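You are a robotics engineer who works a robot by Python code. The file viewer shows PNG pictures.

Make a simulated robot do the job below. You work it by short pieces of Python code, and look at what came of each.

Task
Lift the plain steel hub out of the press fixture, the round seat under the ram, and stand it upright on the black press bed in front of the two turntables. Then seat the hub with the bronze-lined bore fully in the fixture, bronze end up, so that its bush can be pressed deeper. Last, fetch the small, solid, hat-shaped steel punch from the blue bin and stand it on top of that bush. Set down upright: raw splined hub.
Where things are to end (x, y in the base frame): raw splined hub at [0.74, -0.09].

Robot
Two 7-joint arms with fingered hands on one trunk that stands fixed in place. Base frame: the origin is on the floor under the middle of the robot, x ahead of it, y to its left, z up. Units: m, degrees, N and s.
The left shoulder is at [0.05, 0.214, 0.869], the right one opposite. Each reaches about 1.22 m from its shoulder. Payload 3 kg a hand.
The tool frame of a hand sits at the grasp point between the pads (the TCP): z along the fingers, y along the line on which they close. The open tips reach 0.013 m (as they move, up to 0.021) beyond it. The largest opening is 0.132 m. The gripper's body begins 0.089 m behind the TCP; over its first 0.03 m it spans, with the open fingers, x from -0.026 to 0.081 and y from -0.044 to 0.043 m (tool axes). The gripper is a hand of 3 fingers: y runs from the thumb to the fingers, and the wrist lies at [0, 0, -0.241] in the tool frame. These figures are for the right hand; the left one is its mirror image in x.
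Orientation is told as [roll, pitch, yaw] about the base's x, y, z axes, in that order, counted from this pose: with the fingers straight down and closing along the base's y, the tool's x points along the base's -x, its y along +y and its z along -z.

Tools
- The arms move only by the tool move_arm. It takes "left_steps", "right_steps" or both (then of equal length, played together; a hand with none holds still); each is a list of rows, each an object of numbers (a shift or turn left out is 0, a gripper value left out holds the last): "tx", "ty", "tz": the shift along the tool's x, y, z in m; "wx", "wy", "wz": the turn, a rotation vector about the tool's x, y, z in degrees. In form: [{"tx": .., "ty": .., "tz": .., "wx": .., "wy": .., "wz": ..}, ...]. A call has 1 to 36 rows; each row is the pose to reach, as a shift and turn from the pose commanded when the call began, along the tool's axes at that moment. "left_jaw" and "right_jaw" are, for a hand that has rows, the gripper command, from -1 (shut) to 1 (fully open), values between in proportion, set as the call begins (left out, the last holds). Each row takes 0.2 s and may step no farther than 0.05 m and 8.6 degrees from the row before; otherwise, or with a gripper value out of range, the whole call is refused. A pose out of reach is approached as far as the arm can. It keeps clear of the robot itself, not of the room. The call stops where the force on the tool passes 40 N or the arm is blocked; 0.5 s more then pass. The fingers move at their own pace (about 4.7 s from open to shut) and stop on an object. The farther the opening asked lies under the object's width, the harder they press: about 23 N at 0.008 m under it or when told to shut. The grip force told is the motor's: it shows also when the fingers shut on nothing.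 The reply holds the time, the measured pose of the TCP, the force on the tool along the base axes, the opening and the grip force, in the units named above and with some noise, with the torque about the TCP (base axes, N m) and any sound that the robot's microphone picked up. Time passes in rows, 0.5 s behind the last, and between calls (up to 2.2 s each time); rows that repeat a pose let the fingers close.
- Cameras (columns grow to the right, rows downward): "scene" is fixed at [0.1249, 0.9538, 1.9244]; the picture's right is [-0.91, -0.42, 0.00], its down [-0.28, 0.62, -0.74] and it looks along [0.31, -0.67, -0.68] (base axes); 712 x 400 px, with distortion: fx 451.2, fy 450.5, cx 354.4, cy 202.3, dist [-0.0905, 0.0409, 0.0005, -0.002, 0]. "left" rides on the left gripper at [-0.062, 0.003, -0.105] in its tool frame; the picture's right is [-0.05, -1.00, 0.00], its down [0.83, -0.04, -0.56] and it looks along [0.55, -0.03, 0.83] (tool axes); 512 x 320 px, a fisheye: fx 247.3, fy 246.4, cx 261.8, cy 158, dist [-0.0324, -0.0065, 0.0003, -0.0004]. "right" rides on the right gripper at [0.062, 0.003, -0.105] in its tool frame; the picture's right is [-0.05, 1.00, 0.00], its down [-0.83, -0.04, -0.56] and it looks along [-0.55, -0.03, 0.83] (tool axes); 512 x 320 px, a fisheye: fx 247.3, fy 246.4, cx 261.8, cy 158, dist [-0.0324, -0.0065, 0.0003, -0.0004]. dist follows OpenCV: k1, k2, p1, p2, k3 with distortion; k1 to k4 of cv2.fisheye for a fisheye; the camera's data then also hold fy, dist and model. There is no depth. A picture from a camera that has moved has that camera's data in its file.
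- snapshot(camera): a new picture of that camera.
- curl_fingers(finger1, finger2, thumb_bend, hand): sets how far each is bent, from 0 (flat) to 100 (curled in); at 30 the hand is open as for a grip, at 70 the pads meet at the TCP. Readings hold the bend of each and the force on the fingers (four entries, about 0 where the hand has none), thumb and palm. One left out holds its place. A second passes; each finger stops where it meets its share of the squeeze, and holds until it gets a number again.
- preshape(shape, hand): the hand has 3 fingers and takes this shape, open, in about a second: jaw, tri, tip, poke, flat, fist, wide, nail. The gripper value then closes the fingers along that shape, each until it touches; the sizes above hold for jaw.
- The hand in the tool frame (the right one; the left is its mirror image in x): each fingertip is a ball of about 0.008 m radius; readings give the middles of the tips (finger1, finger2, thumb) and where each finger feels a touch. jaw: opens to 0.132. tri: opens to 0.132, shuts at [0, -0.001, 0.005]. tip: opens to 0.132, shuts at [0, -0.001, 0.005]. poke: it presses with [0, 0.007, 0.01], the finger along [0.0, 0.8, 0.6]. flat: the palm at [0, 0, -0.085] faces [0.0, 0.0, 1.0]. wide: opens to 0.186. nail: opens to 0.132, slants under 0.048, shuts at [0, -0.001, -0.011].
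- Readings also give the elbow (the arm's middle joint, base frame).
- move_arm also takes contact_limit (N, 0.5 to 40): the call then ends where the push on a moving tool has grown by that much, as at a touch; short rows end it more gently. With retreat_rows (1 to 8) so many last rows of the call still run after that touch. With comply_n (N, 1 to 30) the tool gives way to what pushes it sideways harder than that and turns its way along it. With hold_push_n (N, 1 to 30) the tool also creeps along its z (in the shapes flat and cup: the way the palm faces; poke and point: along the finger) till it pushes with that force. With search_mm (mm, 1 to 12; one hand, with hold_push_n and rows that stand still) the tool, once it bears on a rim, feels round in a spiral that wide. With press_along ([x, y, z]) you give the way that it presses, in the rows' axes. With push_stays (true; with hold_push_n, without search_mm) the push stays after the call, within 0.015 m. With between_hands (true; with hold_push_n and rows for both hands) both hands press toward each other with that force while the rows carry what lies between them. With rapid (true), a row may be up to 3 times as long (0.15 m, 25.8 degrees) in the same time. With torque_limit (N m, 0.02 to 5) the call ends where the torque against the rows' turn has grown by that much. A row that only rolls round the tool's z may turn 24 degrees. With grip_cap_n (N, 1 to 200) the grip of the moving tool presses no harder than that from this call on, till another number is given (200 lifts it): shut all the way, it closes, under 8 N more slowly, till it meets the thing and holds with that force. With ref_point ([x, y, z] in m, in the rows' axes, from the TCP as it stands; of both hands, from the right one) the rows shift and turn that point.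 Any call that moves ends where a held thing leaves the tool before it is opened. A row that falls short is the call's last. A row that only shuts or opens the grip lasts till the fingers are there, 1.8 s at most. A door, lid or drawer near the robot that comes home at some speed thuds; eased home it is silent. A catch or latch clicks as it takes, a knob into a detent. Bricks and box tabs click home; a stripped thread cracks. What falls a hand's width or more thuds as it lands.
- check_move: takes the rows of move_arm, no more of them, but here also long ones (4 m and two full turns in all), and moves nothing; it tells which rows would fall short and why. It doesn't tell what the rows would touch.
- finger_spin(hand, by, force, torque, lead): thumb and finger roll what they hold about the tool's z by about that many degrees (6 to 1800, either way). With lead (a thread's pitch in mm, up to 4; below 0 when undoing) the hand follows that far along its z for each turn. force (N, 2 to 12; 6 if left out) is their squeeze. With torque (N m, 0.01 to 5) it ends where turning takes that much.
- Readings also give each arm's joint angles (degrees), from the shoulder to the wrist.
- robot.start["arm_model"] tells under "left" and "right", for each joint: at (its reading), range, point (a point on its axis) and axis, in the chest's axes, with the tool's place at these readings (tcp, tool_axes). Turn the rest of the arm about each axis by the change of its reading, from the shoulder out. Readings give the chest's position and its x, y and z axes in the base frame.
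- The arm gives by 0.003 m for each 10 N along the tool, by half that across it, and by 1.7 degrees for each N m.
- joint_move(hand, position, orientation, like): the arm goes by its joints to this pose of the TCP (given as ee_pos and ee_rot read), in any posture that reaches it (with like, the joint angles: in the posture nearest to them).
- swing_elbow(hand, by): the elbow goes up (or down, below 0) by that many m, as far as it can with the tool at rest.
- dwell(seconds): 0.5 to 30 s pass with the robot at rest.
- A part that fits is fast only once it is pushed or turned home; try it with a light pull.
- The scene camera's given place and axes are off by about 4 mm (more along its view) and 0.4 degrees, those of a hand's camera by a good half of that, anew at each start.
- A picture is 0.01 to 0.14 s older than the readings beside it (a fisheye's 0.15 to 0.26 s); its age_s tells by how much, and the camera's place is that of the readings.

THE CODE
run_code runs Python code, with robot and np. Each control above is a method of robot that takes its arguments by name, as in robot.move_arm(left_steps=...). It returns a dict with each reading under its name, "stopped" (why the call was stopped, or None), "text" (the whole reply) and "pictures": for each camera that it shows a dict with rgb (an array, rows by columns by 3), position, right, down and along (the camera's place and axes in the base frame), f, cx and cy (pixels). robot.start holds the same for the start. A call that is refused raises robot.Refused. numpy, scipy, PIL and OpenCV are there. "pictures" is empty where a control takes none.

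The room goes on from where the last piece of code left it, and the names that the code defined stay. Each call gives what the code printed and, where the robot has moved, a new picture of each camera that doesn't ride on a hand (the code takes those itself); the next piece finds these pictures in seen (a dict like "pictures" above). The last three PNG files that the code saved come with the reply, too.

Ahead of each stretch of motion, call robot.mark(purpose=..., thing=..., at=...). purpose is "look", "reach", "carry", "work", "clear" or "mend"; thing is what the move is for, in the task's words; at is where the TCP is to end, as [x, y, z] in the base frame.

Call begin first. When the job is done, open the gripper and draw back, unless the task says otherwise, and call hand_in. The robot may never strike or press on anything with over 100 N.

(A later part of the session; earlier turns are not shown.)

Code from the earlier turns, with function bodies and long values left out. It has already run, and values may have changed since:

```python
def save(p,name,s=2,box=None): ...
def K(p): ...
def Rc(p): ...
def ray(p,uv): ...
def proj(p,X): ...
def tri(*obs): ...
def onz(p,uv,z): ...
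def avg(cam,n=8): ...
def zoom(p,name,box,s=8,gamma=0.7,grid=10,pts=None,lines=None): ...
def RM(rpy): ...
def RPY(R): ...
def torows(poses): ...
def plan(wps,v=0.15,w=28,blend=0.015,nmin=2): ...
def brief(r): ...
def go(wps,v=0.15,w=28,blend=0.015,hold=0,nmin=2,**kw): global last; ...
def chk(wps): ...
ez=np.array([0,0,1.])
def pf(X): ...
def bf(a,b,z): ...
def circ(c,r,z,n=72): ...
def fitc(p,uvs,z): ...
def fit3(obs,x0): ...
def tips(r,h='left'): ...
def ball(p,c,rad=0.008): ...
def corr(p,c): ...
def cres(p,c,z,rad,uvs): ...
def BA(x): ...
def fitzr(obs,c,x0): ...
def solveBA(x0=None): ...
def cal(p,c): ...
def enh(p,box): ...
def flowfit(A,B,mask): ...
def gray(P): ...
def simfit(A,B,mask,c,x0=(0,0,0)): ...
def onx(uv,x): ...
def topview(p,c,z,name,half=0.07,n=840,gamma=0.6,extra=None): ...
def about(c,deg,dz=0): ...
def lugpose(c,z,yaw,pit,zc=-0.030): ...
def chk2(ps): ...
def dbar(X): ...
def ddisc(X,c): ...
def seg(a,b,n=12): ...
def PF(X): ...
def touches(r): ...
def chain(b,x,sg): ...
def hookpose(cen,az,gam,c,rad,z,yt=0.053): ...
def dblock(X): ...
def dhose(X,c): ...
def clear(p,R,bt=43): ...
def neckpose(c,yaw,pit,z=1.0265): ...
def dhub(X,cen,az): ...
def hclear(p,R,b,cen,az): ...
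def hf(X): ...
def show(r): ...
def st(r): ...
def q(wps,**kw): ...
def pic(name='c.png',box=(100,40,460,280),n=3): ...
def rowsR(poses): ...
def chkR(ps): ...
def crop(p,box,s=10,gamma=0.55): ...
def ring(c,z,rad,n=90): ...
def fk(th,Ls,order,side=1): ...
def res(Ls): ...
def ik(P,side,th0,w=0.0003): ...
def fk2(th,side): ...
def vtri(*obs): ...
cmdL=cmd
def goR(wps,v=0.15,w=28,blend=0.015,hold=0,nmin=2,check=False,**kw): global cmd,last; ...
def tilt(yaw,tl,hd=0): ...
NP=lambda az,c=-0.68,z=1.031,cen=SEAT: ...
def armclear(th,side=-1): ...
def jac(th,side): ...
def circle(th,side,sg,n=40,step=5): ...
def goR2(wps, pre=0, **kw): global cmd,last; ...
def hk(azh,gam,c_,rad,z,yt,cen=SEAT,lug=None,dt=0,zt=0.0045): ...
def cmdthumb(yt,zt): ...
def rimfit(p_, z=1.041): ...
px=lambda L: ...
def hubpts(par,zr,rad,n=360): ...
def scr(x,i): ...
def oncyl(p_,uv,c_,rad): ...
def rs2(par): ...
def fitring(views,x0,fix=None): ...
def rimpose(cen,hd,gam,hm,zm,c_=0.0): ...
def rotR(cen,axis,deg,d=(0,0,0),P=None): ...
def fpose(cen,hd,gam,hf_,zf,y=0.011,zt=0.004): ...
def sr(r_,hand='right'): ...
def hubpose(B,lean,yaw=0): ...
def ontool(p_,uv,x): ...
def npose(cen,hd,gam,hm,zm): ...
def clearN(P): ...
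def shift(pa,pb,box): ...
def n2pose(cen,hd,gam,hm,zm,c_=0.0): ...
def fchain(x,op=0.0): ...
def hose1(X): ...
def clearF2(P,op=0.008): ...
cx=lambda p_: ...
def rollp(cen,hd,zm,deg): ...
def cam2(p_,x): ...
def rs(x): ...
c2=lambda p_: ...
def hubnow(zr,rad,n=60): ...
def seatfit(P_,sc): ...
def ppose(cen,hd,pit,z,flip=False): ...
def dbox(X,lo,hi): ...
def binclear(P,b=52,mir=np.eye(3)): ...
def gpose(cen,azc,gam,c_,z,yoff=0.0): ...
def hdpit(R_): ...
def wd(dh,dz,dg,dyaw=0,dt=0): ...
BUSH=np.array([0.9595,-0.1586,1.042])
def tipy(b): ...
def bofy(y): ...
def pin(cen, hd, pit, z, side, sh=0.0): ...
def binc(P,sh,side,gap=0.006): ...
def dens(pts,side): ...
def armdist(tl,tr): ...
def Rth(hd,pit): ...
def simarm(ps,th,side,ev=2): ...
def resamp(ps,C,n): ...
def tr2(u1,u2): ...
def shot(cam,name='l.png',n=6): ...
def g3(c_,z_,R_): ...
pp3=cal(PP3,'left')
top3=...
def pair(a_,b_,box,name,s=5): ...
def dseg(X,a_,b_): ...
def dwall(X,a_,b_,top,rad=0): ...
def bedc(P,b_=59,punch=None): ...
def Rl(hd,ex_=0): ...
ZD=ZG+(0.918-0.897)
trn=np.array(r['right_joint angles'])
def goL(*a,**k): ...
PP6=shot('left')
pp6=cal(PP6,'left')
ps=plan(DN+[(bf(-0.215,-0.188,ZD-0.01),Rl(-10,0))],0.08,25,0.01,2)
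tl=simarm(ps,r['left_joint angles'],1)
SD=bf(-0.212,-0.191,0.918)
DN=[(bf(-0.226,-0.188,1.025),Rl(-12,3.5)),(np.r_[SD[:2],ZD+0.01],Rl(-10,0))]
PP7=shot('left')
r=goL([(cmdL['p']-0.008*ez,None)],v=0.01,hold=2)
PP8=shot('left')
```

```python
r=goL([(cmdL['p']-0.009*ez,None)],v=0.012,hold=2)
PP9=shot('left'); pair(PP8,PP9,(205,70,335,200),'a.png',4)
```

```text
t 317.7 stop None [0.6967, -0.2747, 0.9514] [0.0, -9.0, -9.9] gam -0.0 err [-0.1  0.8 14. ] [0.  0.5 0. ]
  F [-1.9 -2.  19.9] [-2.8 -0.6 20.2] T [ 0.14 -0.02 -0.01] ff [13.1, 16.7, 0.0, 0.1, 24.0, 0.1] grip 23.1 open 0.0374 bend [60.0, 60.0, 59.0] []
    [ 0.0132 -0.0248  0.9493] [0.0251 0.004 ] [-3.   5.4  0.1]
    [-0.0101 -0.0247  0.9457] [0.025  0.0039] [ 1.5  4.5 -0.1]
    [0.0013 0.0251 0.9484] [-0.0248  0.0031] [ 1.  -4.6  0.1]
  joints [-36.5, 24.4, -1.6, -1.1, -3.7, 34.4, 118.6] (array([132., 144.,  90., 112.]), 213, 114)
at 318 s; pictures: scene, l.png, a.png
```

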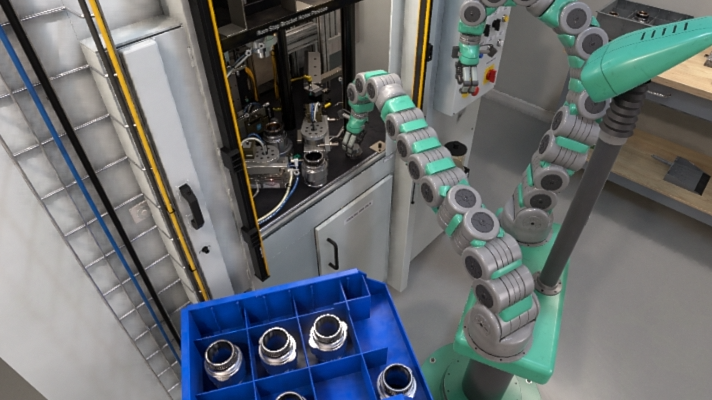

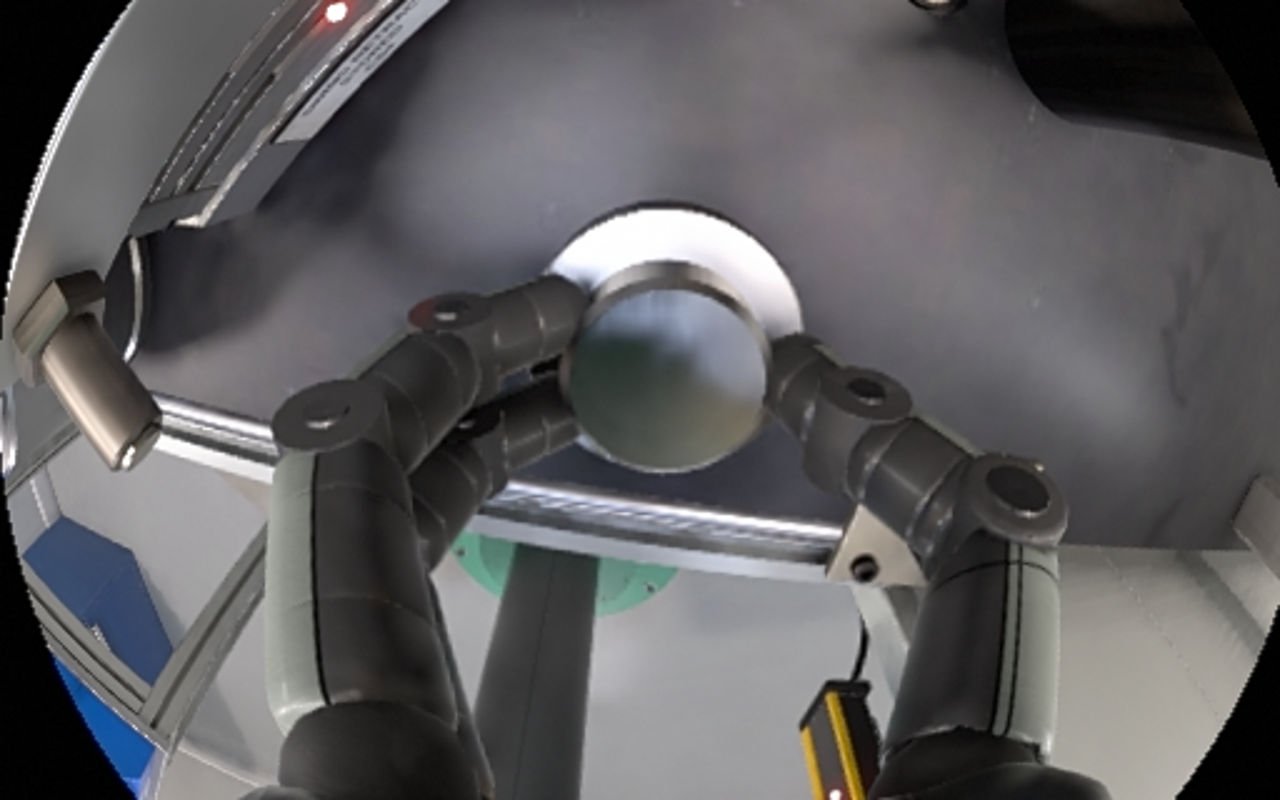

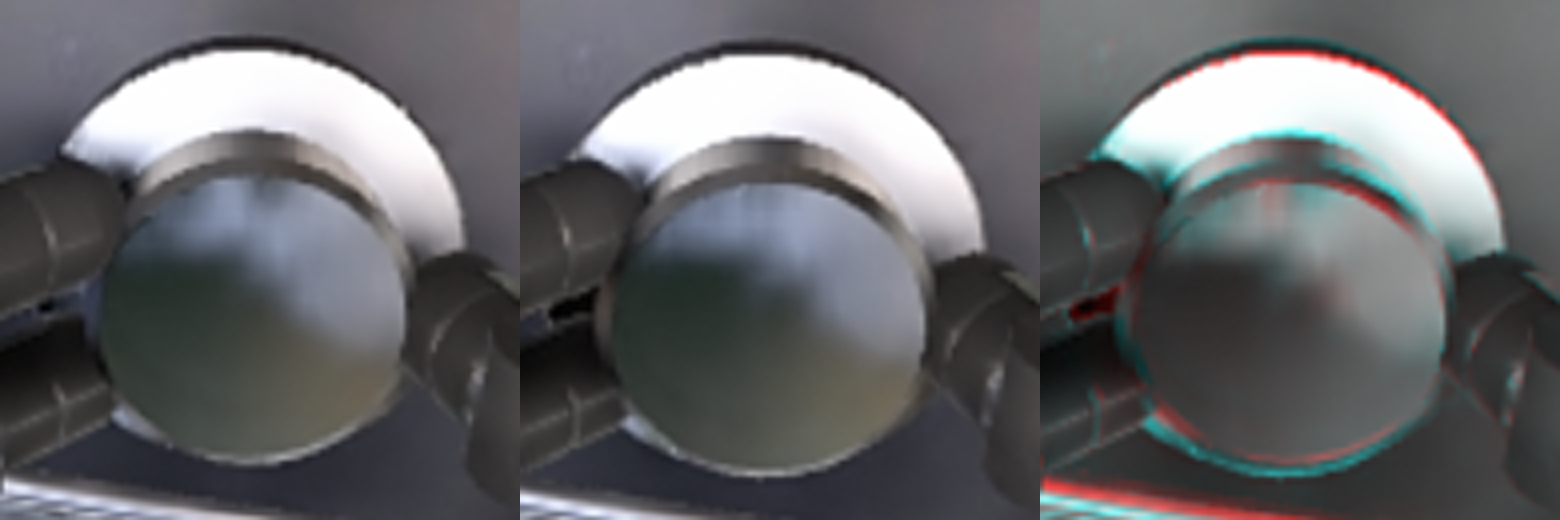

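```python
pp9=cal(PP9,'left'); zoom(pp9,'a.png',(205,65,335,200),7,0.8,10,np.vstack([proj(pp9,ring(SD+[0.001,0,0],0.958,0.019,40)),proj(pp9,ring(SD+[0.001,0,0],0.935,0.032,40))]))
P0_=(np.array(r['left_ee_pos']),cmdL['R'])
PC=SD[:2]+[0.001,0]
RP=[(P0_[0]+0.003*ez,P0_[1]),pin(PC,-22,30,0.954,1),pin(PC,-33,54,0.954,1)]
ps=plan(RP,0.05,22,0.005,2); print(len(ps)); print(robot.check_move(left_steps=torows(ps))['text'])
tl=simarm(ps,r['left_joint angles'],1); print(fk2(tl,1)[0].round(2).tolist(),armdist(tl,trn))
for P_ in ps[::2]: print(bedc(P_,53))
```

```text
18
every row is in reach
left fingertips at the last pose, as now bent (base frame): [[0.719, -0.265, 0.974], [0.711, -0.253, 0.955], [0.682, -0.295, 0.955]]
[ 0.697 -0.274  0.947] 0.0 [-37.  25.  -1.  -1.  -4.  35. 118.] (array([133., 146.,  91., 111.]), 215, 108)
[ 0.697 -0.275  0.955] 0.0 [-34.  22.  -3.   2.  -3.  31. 116.] (array([128., 142.,  87., 120.]), 220, 119)
[ 0.698 -0.275  0.957] 0.0 [-31.  20.  -6.   7.  -2.  26. 112.] (array([121., 134.,  83., 135.]), 239, 126)
[ 0.698 -0.276  0.959] 0.0 [-29.  18.  -8.  10.  -0.  22. 107.] (array([117., 129.,  86., 151.]), 261, 132)
[ 0.699 -0.276  0.96 ] 0.0 [-28.  16. -10.  13.   2.  17. 102.] (array([118., 127.,  90., 166.]), 282, 139)
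[ 0.699 -0.276  0.961] 0.0 [-27.  14. -11.  16.   5.  12.  97.] (array([123., 132., 101., 186.]), 311, 147)
[ 0.698 -0.276  0.961] 0.0 [-29.  13. -10.  20.   7.   6.  92.] (array([131., 140., 116., 206.]), 342, 157)
[ 0.697 -0.276  0.961] 0.0 [-32.  12.  -8.  23.   6.   1.  88.] (array([139., 149., 131., 225.]), 373, 167)
[ 0.696 -0.275  0.961] 0.0 [-33.  12.  -7.  24.   4.  -2.  87.] (array([143., 153., 139., 233.]), 388, 172)
[[0.05, 0.21, 0.96], [0.06, 0.2, 1.03], [0.09, 0.19, 1.1], [0.13, 0.16, 1.16], [0.16, 0.13, 1.22], [0.19, 0.09, 1.28], [0.22, 0.05, 1.31], [0.29, -0.01, 1.32], [0.34, -0.05, 1.29], [0.39, -0.08, 1.24], [0.43, -0.11, 1.2], [0.48, -0.14, 1.15], [0.53, -0.17, 1.1], [0.57, -0.2, 1.07]] 0.21926468660259188
[ 17  24  25  27  56  23  36 106  76  24 249]
[ 12  35  28  32  59  21  34 102  77  28 249]
[ 12  34  40  45  69  14  27  85  78  34 249]
[ 13  34  54  43  80  14  27  71  78  39 250]
[ 14  34  52  41  79  21  32  62  76  41 250]
[ 12  35  51  41  78  34  40  60  75  36 251]
[ 13  37  51  42  80  53  37  66  73  32 252]
[ 11  39  52  44  82  55  35  79  71  27 252]
[ 11  40  53  45  83  56  36  89  70  23 251]
at 318 s; pictures: scene, a.png
```

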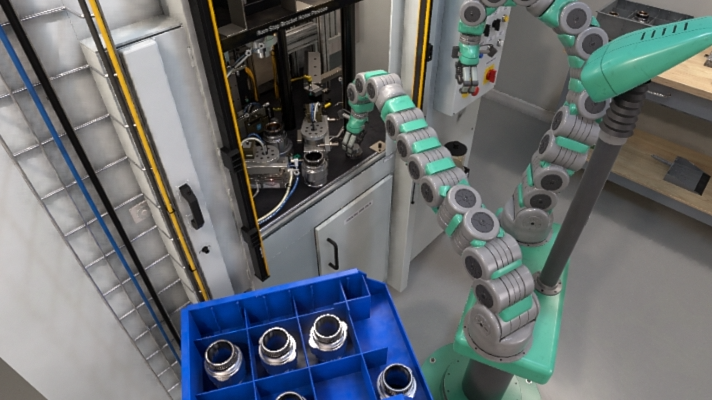

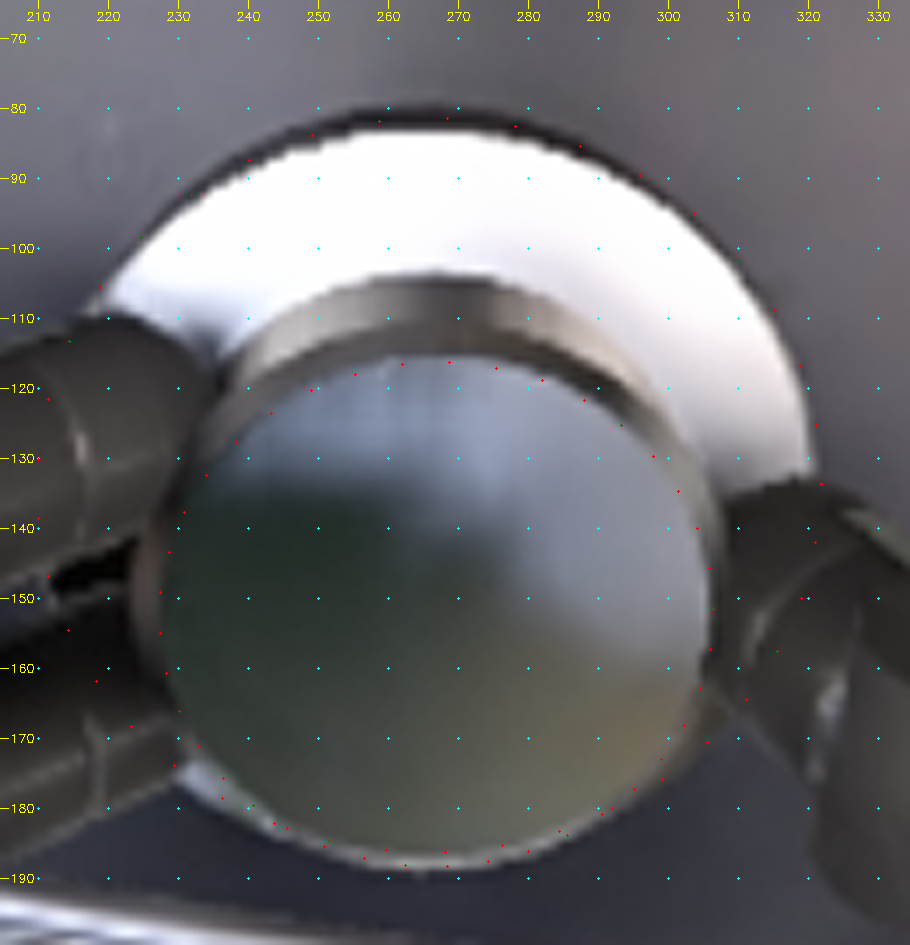

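```python
r=goL([(np.r_[cmdL['p'][:2],0.9485],None)],v=0.06)
robot.mark(purpose='reach',thing='hat-shaped steel punch',at=[float(v_) for v_ in pin(PC,-33,54,0.948,1)[0]])
RP=[(P0_[0]+0.003*ez,P0_[1]),pin(PC,-21,30,0.954,1)]
ps=[(cmdL['p'],cmdL['R'])]*3+plan(RP,0.05,22,0.005,2)
def runL(ps,**kw):
    r_=robot.move_arm(left_steps=torows(ps),**kw)
    if r_['stopped']: cmdL['p']=np.array(r_['left_ee_pos'],float); cmdL['R']=RM(r_['left_ee_rot'])
    else: cmdL['p'],cmdL['R']=ps[-1]
    sr(r_,'left'); return r_
CEN=PC.copy(); AZ=-33
r=runL(ps,left_jaw=2*0.056/0.132-1)
PQ1=shot('left')
```

```text
t 318.6 stop None [0.696, -0.2744, 0.9521] [0.2, -8.7, -10.0] gam 0.2 err [-0.8  0.6  3.6] [ 0.2  0.2 -0.1]
  F [1.5 2.2 1.3] None T [ 0.06 -0.   -0.01] ff [11.8, 11.1, 0.0, 0.0, 22.1, 0.1] grip 22.5 open 0.0375 bend [60.0, 60.0, 59.0] []
    [ 0.0123 -0.0241  0.9493] [0.0242 0.0047] [-3.   4.7  0. ]
    [-0.0108 -0.0249  0.9466] [0.025  0.0039] [2.6 5.6 0.1]
    [0.0006 0.0249 0.949 ] [-0.0248  0.0031] [ 1.6 -5.  -0.5]
  joints [-36.5, 24.6, -1.5, -1.5, -3.6, 34.9, 118.4] (array([133., 146.,  92., 113.]), 212, 114)
t 323.3 stop None [0.7002, -0.2766, 0.961] [7.8, -29.4, -36.2] gam 6.8 err [ 0.9 -0.5  0.2] [ 0.3  0.3 -0. ]
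  F [ 0.1 -0.2 -0.4] None T [0.   0.02 0.01] ff [0.1, 0.0, 0.0, 0.0, 0.0, 0.0] grip 0.1 open 0.0552 bend [53.0, 53.0, 53.0] []
    [ 0.0169 -0.036   0.9666] [0.0365 0.0055] None
    [-0.0046 -0.0368  0.9558] [0.0363 0.0043] None
    [0.0065 0.0358 0.9526] [-0.0363  0.0047] None
  joints [-33.8, 15.8, -5.5, 14.2, -5.4, 15.8, 102.2] (array([116., 126.,  91., 171.]), 290, 141)
at 323 s; pictures: scene, l.png
```

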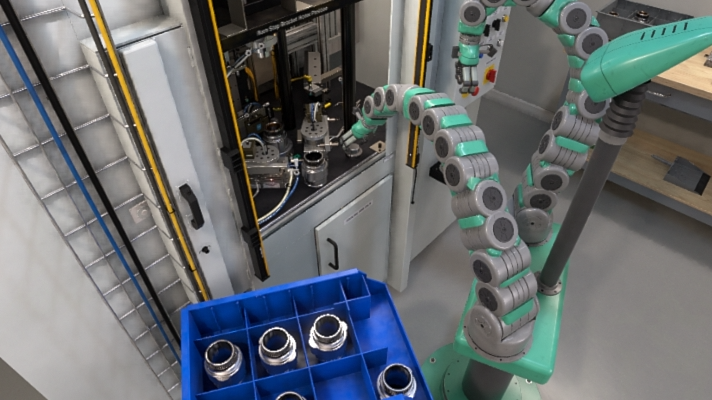

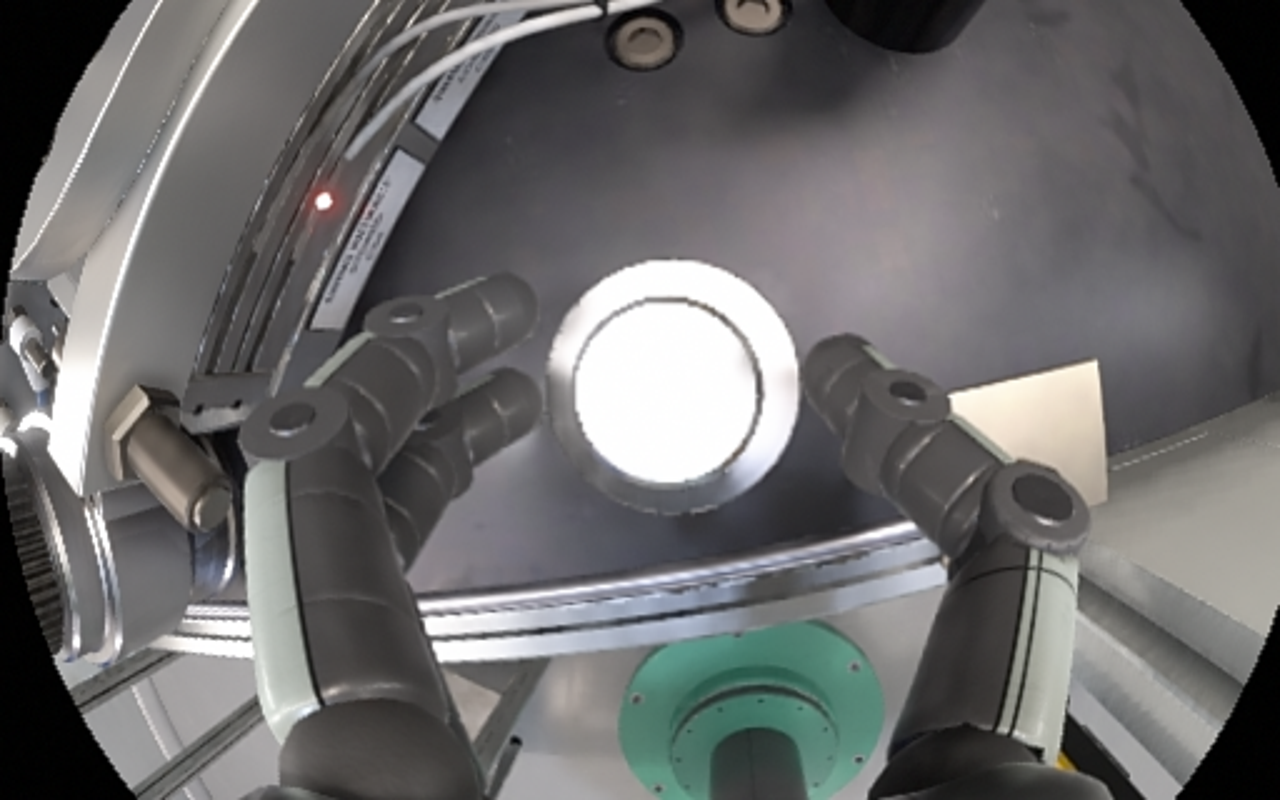

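```python
pq1=cal(PQ1,'left'); print(onz(pq1,(267,156),0.957),onz(pq1,(269.2,154.3),0.935))
for pit in (50,52,54):
    print(pit,end=' '); chk2([pin(PC,-33,pit,0.95,1),pin(bf(-0.25,-0.17,0),-33,pit,1.1,1),pin(bf(-0.24,0.01,0),-22,pit,1.11,1),pin(BUSH,-22,pit,1.09,1),pin(BUSH,-22,pit,1.07,1)])
r=goL([pin(PC,-33,54,0.950,1)],v=0.05,w=22)
PQ2=shot('left'); pq2=cal(PQ2,'left')
zoom(pq2,'a.png',(195,95,345,235),7,0.9,10,np.vstack([proj(pq2,ring(PC,0.958,0.019,40)),proj(pq2,ring(PC,0.935,0.032,40)),proj(pq2,ring(PC,0.918,0.0335,40))]))
```

```text
[ 0.6968 -0.2737  0.957 ] [ 0.6966 -0.2732  0.935 ]
50 every row is in reach
52 every row is in reach
54 every row is in reach
t 325.5 stop None [0.6958, -0.2758, 0.9581] [17.8, -52.2, -55.1] gam 10.8 err [-0.   0.6  0.7] [ 0.2  0.3 -0.1]
  F [-0.6  0.2  0.2] None T [-0.04  0.04 -0.01] ff [0.0, 0.1, 0.0, 0.1, 0.1, 0.0] grip 0.1 open 0.0552 bend [53.0, 53.0, 53.0] []
    [ 0.0161 -0.0307  0.9714] [0.0365 0.0055] None
    [ 0.0015 -0.0361  0.9531] [0.0363 0.0043] None
    [-0.0013  0.0373  0.9485] [-0.0363  0.0047] None
  joints [-31.6, 12.2, -8.9, 24.1, -6.4, -2.5, 100.0] (array([143., 153., 141., 235.]), 394, 173)
at 326 s; pictures: scene, l.png, a.png
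```

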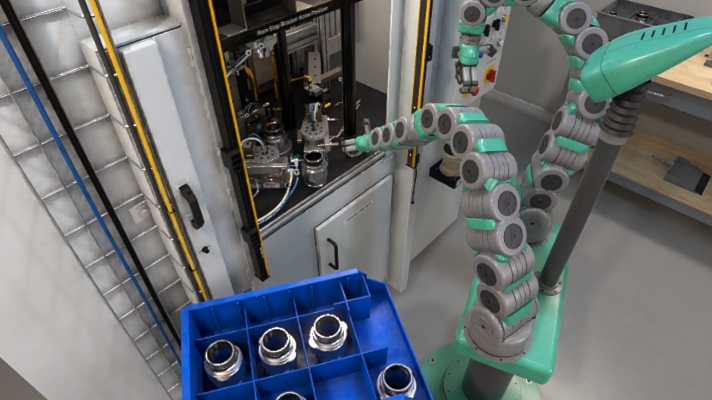

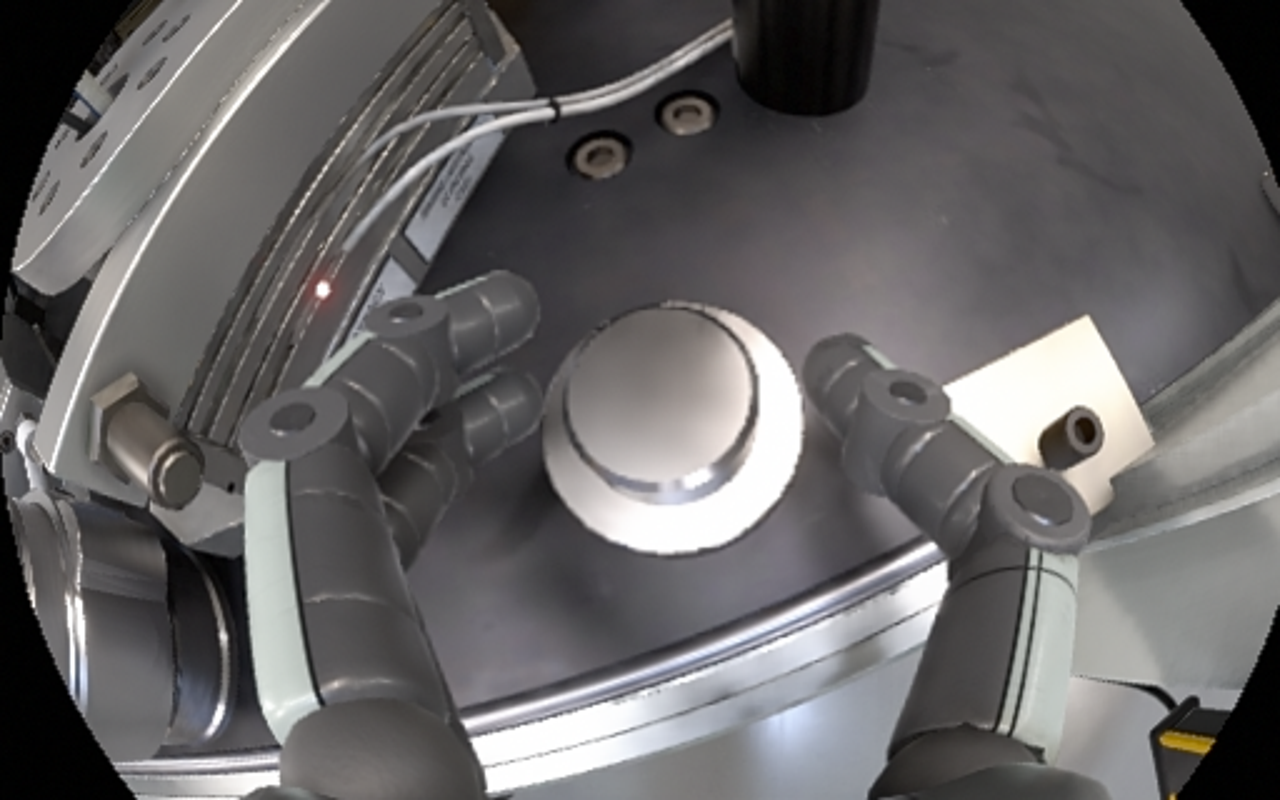

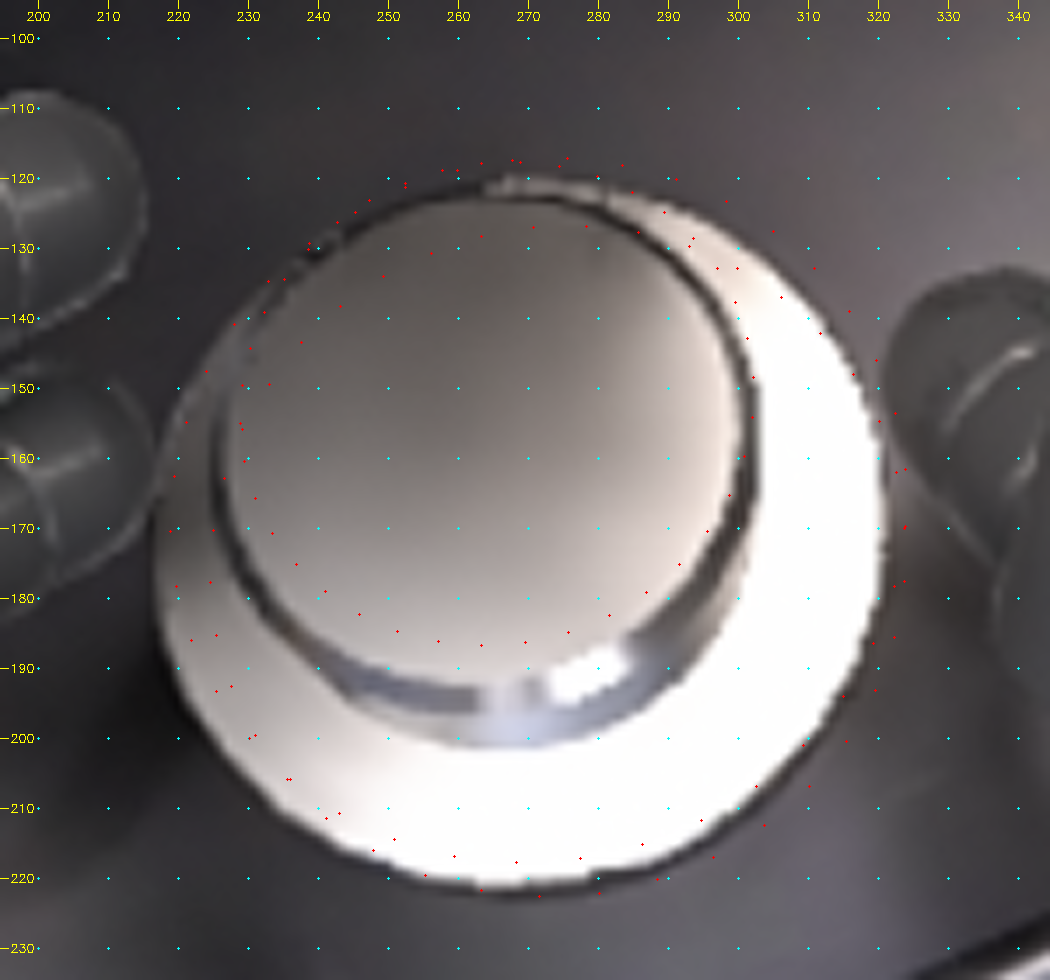

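```python
topq=[(267,122.7),(247,128),(233,141),(227,158),(232,176),(245,188),(262,192.7),(282,187),(295,173),(300.5,155),(296,139),(284,127)]
brq=[(275,120),(300,127),(315,145),(321,170),(315,194),(295,214),(266,221),(240,213.5),(223,196),(216.7,172),(221,149)]
top9=[(267,115),(247,120.5),(233,133),(227.7,151),(232,170),(247,183),(266,187.5),(287,182),(301,167),(305.7,149),(300,131.5),(286,119.5)]
for p_,L_,rd in ((pq2,topq,0.019),(pp9,top9,0.019),(pp3,top3,0.019),(pq2,brq,0.0322)): print(fitring([(p_,L_)],[*PC,0.95,rd],{3:rd}))
print(fitring([(pq2,topq)],[*PC,0.95,0.019],{2:0.958}))
p_=np.array(r['left_ee_pos']);R_=RM(r['left_ee_rot']); tips_=p_+np.array(r['left_fingertips'])@R_.T
print(proj(pq2,tips_)); print(R_.T@(np.array(PQ2['position'])-p_), R_.T@np.array(PQ2['along']))
print(tips_)
```

```text
(array([ 0.6957, -0.2719,  0.957 ,  0.019 ]), np.float64(0.36))
(array([ 0.6974, -0.2741,  0.9575,  0.019 ]), np.float64(0.39))
(array([0.383 , 0.3881, 1.0482, 0.019 ]), np.float64(0.0))
(array([ 0.6969, -0.272 ,  0.9346,  0.0322]), np.float64(0.58))
(array([ 0.6953, -0.2718,  0.958 ,  0.0188]), np.float64(0.36))
[[198.41272906 121.36604494]
 [201.98131021 161.22627671]
 [334.71550994 148.60066139]]
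[-0.0625239   0.00246412 -0.10630273] [ 0.55330483 -0.03001448  0.83243221]
[[ 0.72731786 -0.25730014  0.97144803]
 [ 0.71792073 -0.24480365  0.9530681 ]
 [ 0.6756367  -0.30479359  0.94847695]]
at 326 s; pictures: none, as the robot has not moved
```

```python
HH=np.array([np.cos(np.radians(-33)),np.sin(np.radians(-33)),0]); TT_=np.cross(HH,ez)
r=goL([(cmdL['p']-0.0012*HH-0.0012*TT_-0.004*ez,None)],v=0.03)
PC=np.array([0.6962,-0.272]); CEN=PC.copy()
r=robot.curl_fingers(finger2=68,thumb_bend=68,hand='left'); sr(r,'left')
PQ3=shot('left')
```

```text
t 326.5 stop None [0.6955, -0.2737, 0.9535] [17.8, -52.2, -55.1] gam 10.8 err [-0.2  0.2  0.1] [ 0.2  0.3 -0.1]
  F [ 0.4 -0.4 -0.8] None T [ 0.02  0.03 -0.02] ff [0.0, 0.0, 0.1, 0.1, 0.0, 0.0] grip 0.0 open 0.0552 bend [53.0, 53.0, 53.0] []
    [ 0.0147 -0.0323  0.9668] [0.0365 0.0055] None
    [ 0.0001 -0.0377  0.9485] [0.0363 0.0043] None
    [-0.0027  0.0357  0.9439] [-0.0363  0.0047] None
  joints [-31.5, 12.3, -9.1, 24.2, -6.1, -2.7, 100.0] (array([143., 154., 141., 236.]), 399, 173)
t 327.6 stop None [0.696, -0.2738, 0.9538] [17.6, -52.2, -55.1] gam 10.7 err [0.3 0.  0.4] [ 0.1  0.3 -0.3]
  F [-0.4  2.3  1. ] [-0.6  1.2  0.4] T [-0.04 -0.02  0.01] ff [0.1, 8.5, 0.0, 0.0, 10.3, 0.1] grip 9.3 open 0.0446 bend [53.0, 54.0, 66.0] []
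    [ 0.0173 -0.031   0.9671] [0.0365 0.0055] None
    [ 0.0063 -0.0327  0.9446] [0.0324 0.0097] [-0.6  5.9  1. ]
    [0.003  0.0237 0.945 ] [-0.0228  0.007 ] [ 5.1  2.2 -9.7]
  joints [-31.5, 12.3, -9.0, 24.2, -6.2, -2.7, 100.0] (array([144., 154., 142., 236.]), 398, 173)
at 328 s; pictures: scene, l.png
```

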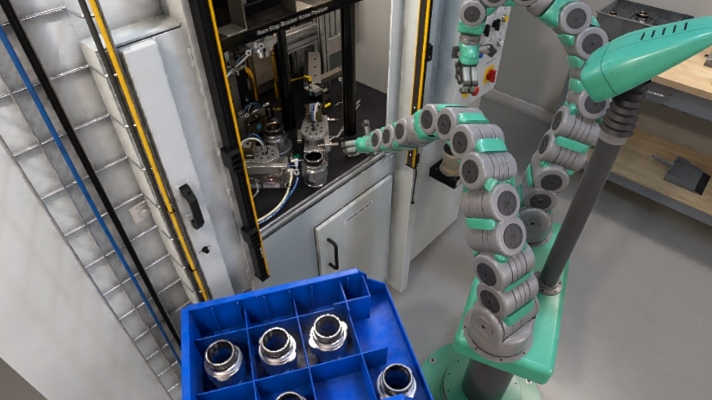

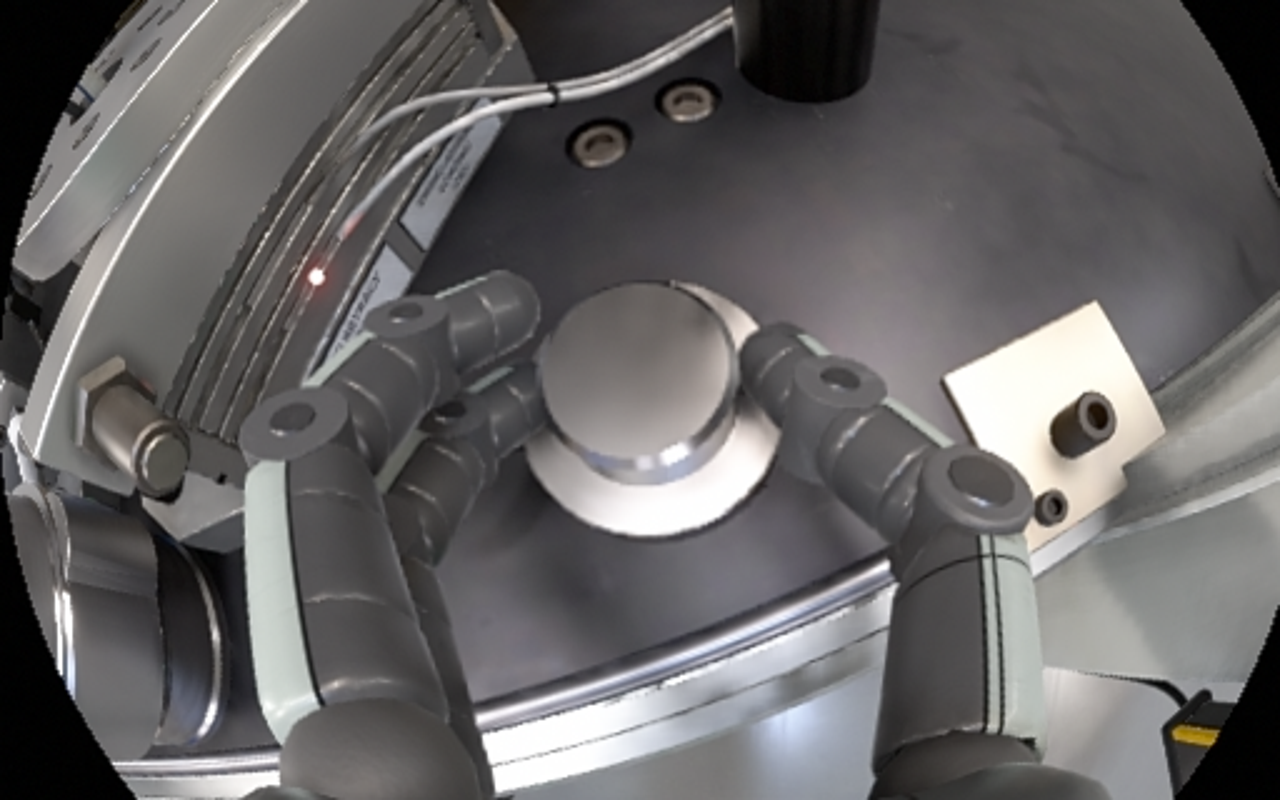

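```python
from scipy.optimize import linprog
def capS(pit,mu,off=0.0,yawe=0.0,zl=0.010,zt=0.0245,tiltn=0,rb=0.0335,rc=0.0212,W=5.9):
    # frame: x=h, y=toward fingers, z up from the bed
    dx=0.0236*np.cos(np.radians(pit)); dz=0.0236*np.sin(np.radians(pit))
    def cp(x,R,rad,sg,z):
        s_=x/R; n=np.array([s_,sg*np.sqrt(1-s_*s_),0]); return n*rad+[0,0,z],-n
    C=[cp(off+dx/2,rc+0.0075,rc,1,zl+dz),cp(off-dx/2,rb+0.0075,rb,1,zl),cp(off+yawe,rc+0.0075,rc,-1,zt)]
    n=C[1][1]*np.cos(np.radians(tiltn))-ez*np.sin(np.radians(tiltn)); C[1]=(C[1][0],n)
    cols=[];com=np.array([0,0,0.0145])
    for i,(p_,n) in enumerate(C):
        t1=np.cross(n,ez);t1/=np.linalg.norm(t1);t2=np.cross(n,t1)
        for a_ in np.linspace(0,2*np.pi,24,endpoint=False):
            f_=n+mu*(np.cos(a_)*t1+np.sin(a_)*t2); cols.append(np.r_[f_,np.cross(p_-com,f_)*50,-f_[1]*(i==0),-f_[1]*(i==1)])
    A_=np.c_[np.array(cols).T,[0,0,-1,0,0,0,0,0]]
    o=linprog(np.r_[np.zeros(72),-1],A_eq=A_,b_eq=[0,0,0,0,0,0,10,10]); return round(o.x[-1],1) if o.success else None
for pit in (54,60,66):
    for mu in (0.3,0.36):
        print(pit,mu,[capS(pit,mu,o_,0.002) for o_ in (-0.004,-0.003,-0.002,-0.001,0,0.001,0.002,0.003)],'edge',[capS(pit,mu,-0.001,0.002,tiltn=t_) for t_ in (8,15,25)])
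pq3=cal(PQ3,'left'); zoom(pq3,'a.png',(190,90,340,230),7,0.9,10)
```

```text
54 0.3 [np.float64(7.6), np.float64(7.1), np.float64(6.6), np.float64(5.8), np.float64(5.0), np.float64(4.0), np.float64(2.7), np.float64(0.6)] edge [np.float64(0.5), None, None]
54 0.36 [np.float64(11.2), np.float64(10.7), np.float64(9.9), np.float64(8.9), np.float64(7.9), np.float64(6.8), np.float64(5.6), np.float64(4.1)] edge [np.float64(3.9), None, None]
60 0.3 [np.float64(8.9), np.float64(8.6), np.float64(8.0), np.float64(7.2), np.float64(6.3), np.float64(5.2), np.float64(3.7), np.float64(1.1)] edge [np.float64(2.5), None, None]
60 0.36 [np.float64(12.0), np.float64(11.8), np.float64(11.2), np.float64(10.3), np.float64(9.2), np.float64(8.0), np.float64(6.7), np.float64(4.9)] edge [np.float64(5.6), np.float64(1.6), None]
66 0.3 [np.float64(9.7), np.float64(9.6), np.float64(9.2), np.float64(8.5), np.float64(7.6), np.float64(6.5), np.float64(4.9), np.float64(2.6)] edge [np.float64(4.2), np.float64(0.5), None]
66 0.36 [np.float64(12.6), np.float64(12.7), np.float64(12.3), np.float64(11.5), np.float64(10.5), np.float64(9.3), np.float64(7.8), np.float64(6.0)] edge [np.float64(7.1), np.float64(3.4), None]
at 328 s; pictures: a.png
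```

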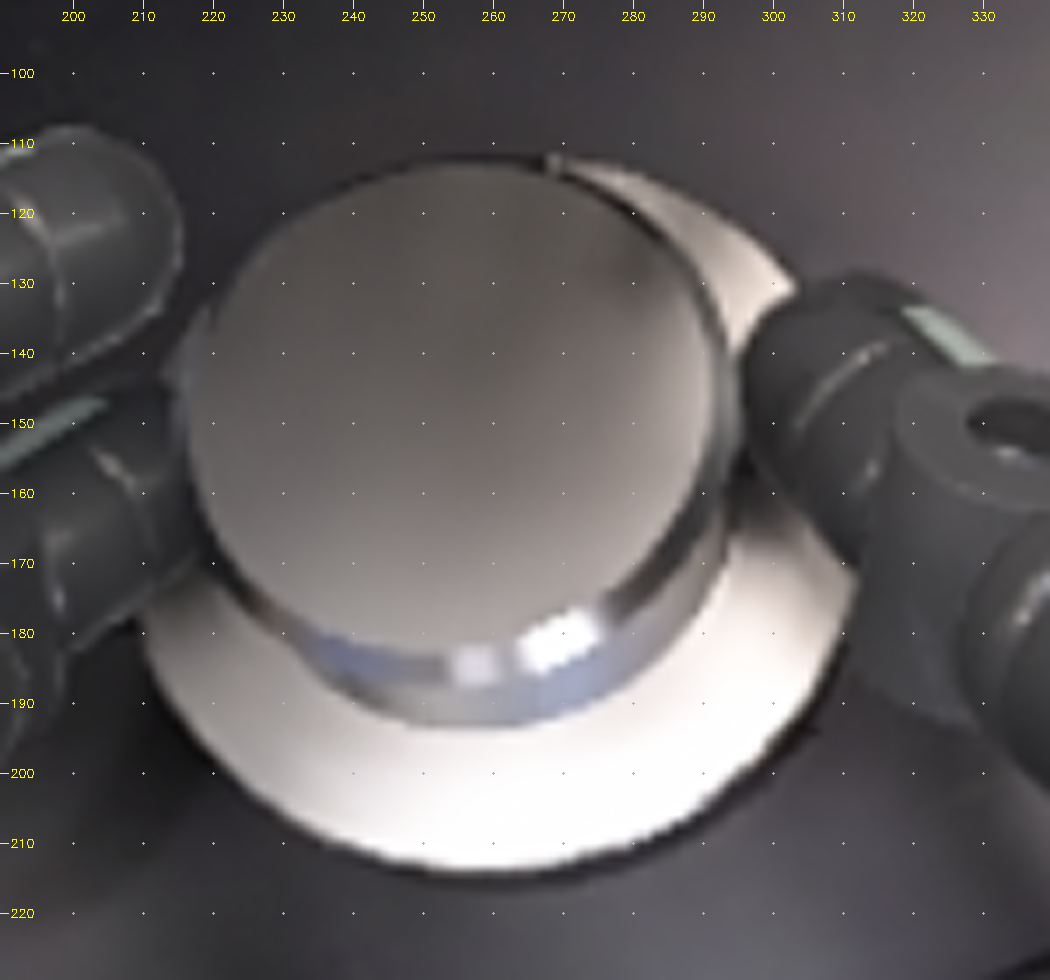

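```python
topq3=[(258,113),(238,118),(223,131),(216.7,149),(221,166),(234,178.5),(253,183),(272,177),(286,163),(291.3,146),(287,130),(275,117.5)]
f_=fitring([(pq3,topq3)],[*PC,0.95,0.019],{3:0.019}); print(f_,(f_[0][:2]-PC)@np.array([HH[:2],TT_[:2]]).T)
print(r['text'])
```

```text
(array([ 0.7017, -0.2699,  0.9569,  0.019 ]), np.float64(0.2)) [ 0.00346895 -0.00475672]
t: 327.6
left_ee_pos: [0.696, -0.2738, 0.9538]
left_ee_rot: [17.6, -52.2, -55.1]
left_force: [-1.6, -1.7, 1.0]
left_mean force: [-1.12, -0.67, 0.4]
left_wrist_torque: [-0.02, 0.04, 0.01]
left_opening: 0.0446
left_grasp_force: 9.3
left_shape: fingers
left_bend: [53.0, 54.0, 66.0]
left_finger forces: [0.1, 8.5, 0.0, 0.0, 10.3, 0.1]
left_fingertips: [[-0.0123, 0.0365, 0.0055], [0.0121, 0.0324, 0.0097], [0.0006, -0.0228, 0.007]]
left_touch: [-, [0.0103, 0.0268, 0.0087], [0.0049, -0.026, 0.0168]]
left_joint angles: [-31.5, 12.3, -9.0, 24.2, -6.2, -2.7, 100.0]
left_elbow: [0.3415, -0.0575, 1.2861]
right_ee_pos: [0.3433, -0.2984, 1.2576]
right_ee_rot: [0.5, -0.1, 29.8]
right_force: [0.5, 0.1, 0.2]
right_mean force: [0.08, 0.22, 0.1]
right_wrist_torque: [0.0, -0.01, -0.02]
right_opening: 0.0389
right_grasp_force: 0.0
right_shape: nail
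right_bend: [62.0, 62.0, 43.0]
right_finger forces: [0.0, 0.0, 0.0, 0.0, 0.1, 0.0]
right_fingertips: [[0.0117, 0.0281, -0.0111], [-0.0117, 0.0279, -0.0107], [0.0003, -0.0301, -0.0125]]
right_joint angles: [-11.5, -4.2, 11.5, 18.3, -25.0, 39.5, -115.4]
right_elbow: [0.1001, -0.3187, 1.5071]
chest position: [-0.0001, -0.0002, 0.953]
chest axes: [[1.0, -0.0001, 0.0], [0.0001, 1.0, 0.0], [0.0, 0.0, 1.0]]
at 328 s; pictures: none, as the robot has not moved
```

```python
PC=np.array([0.7019,-0.2699]); CEN=PC.copy()
Pn_=pin(PC,-33,54,0.9488,1)
robot.mark(purpose='mend',thing='hat-shaped steel punch',at=[float(v_) for v_ in Pn_[0]])
r=runL([(cmdL['p'],cmdL['R'])]*2+plan([Pn_],0.03,20,0,2),left_jaw=2*0.054/0.132-1)
PQ4=shot('left'); pq4=cal(PQ4,'left')
zoom(pq4,'a.png',(190,90,340,230),7,0.9,10,np.vstack([proj(pq4,ring(PC,0.957,0.019,40)),proj(pq4,ring(PC,0.9346,0.0322,40))]))
```

```text
t 329.9 stop None [0.7013, -0.2716, 0.9564] [17.8, -52.2, -55.1] gam 10.8 err [0.6 0.4 0.2] [ 0.2  0.3 -0.1]
  F [0.2 0.9 0.2] None T [-0.   -0.02  0.  ] ff [0.0, 0.0, 0.1, 0.0, 0.1, 0.0] grip 0.0 open 0.0544 bend [53.0, 53.0, 54.0] []
    [ 0.0168 -0.0309  0.9697] [0.0365 0.0055] None
    [ 0.0025 -0.0353  0.9512] [0.0354 0.0047] None
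    [-0.0011  0.0363  0.9472] [-0.0356  0.0041] None
  joints [-31.4, 12.3, -8.4, 24.0, -6.9, -2.6, 99.3] (array([148., 158., 143., 233.]), 391, 170)
at 330 s; pictures: scene, l.png, a.png
```

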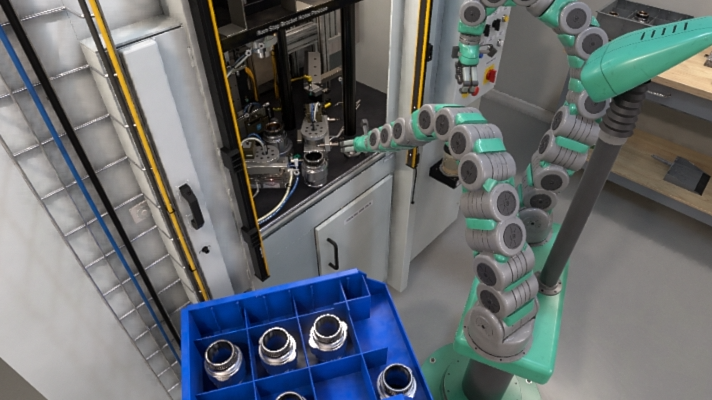

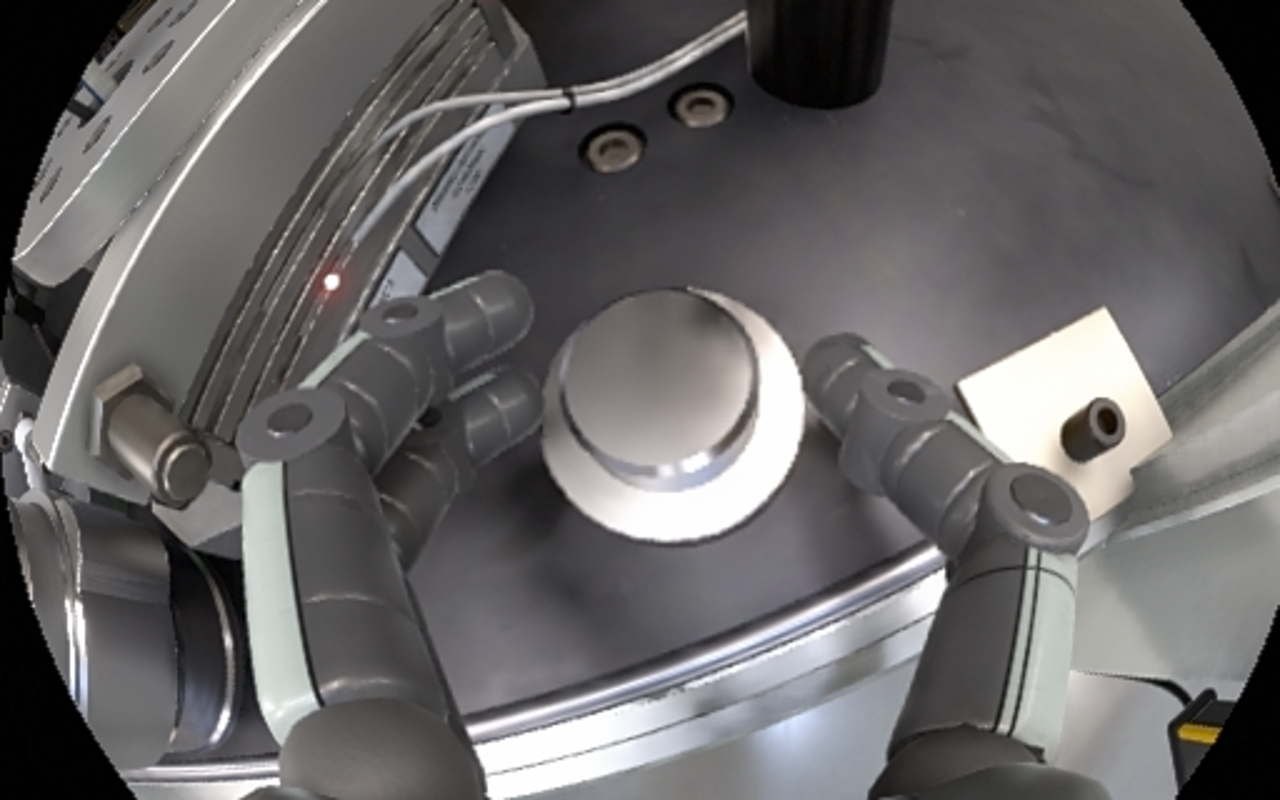

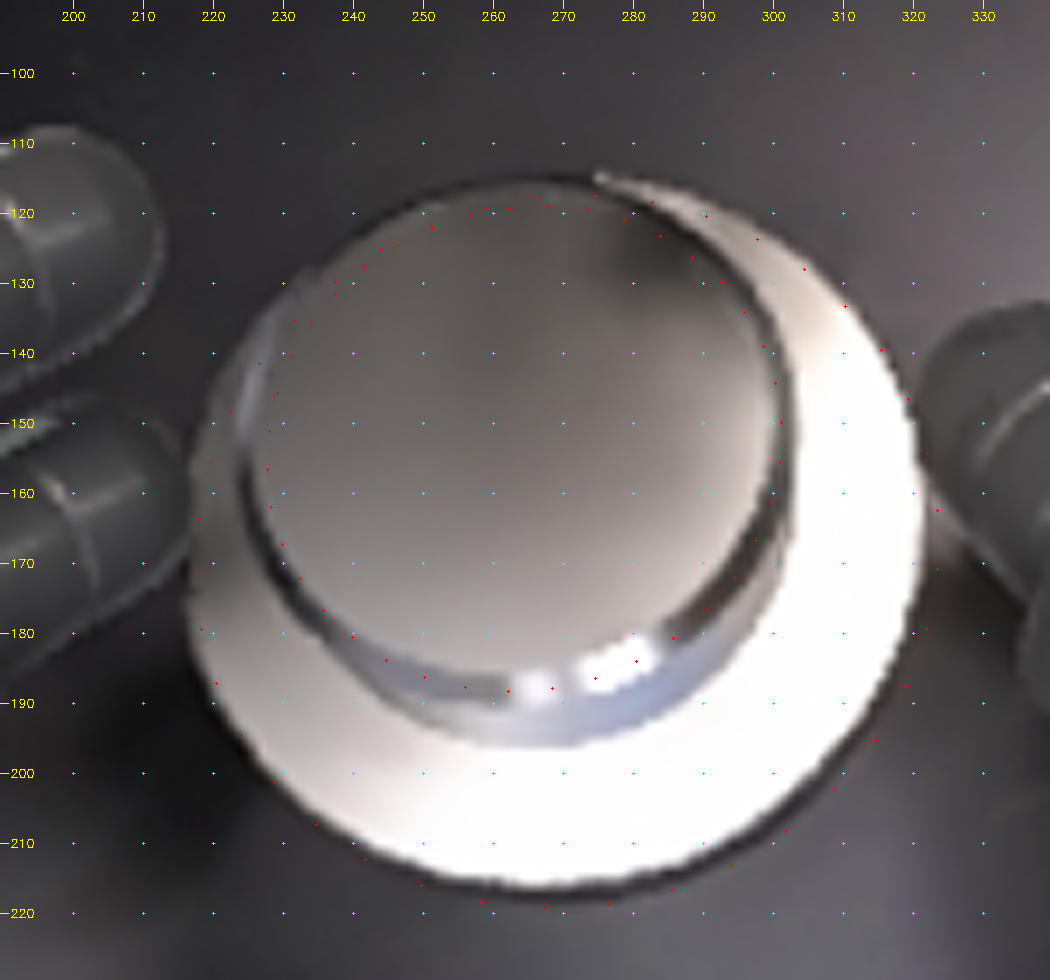

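```python
r=runL([(cmdL['p'],cmdL['R'])]*6,left_jaw=2*0.026/0.132-1)
PQ5=shot('left'); pair(PQ4,PQ5,(200,90,335,225),'a.png',4)
```

```text
t 332.2 stop None [0.7014, -0.2711, 0.9561] [17.9, -52.2, -55.1] gam 10.9 err [ 0.4 -0.1 -0.1] [ 0.3  0.3 -0.1]
  F [-0.2 -0.8  0.4] [-0.4  0.2  0. ] T [ 0.07  0.   -0.05] ff [0.0, 10.2, 0.0, 0.0, 9.3, 0.0] grip 13.2 open 0.03 bend [68.0, 57.0, 61.0] []
    [ 0.0102 -0.009   0.9669] [0.0134 0.0018] None
    [ 0.0023 -0.0306  0.9491] [0.03   0.0058] [ 1.   6.5 -0.6]
    [0.0002 0.0236 0.9495] [-0.023   0.0038] [ 1.3 -6.8  0.9]
  joints [-31.4, 12.3, -8.5, 24.0, -6.8, -2.6, 99.4] (array([147., 158., 142., 233.]), 392, 170)
at 332 s; pictures: scene, l.png, a.png
```

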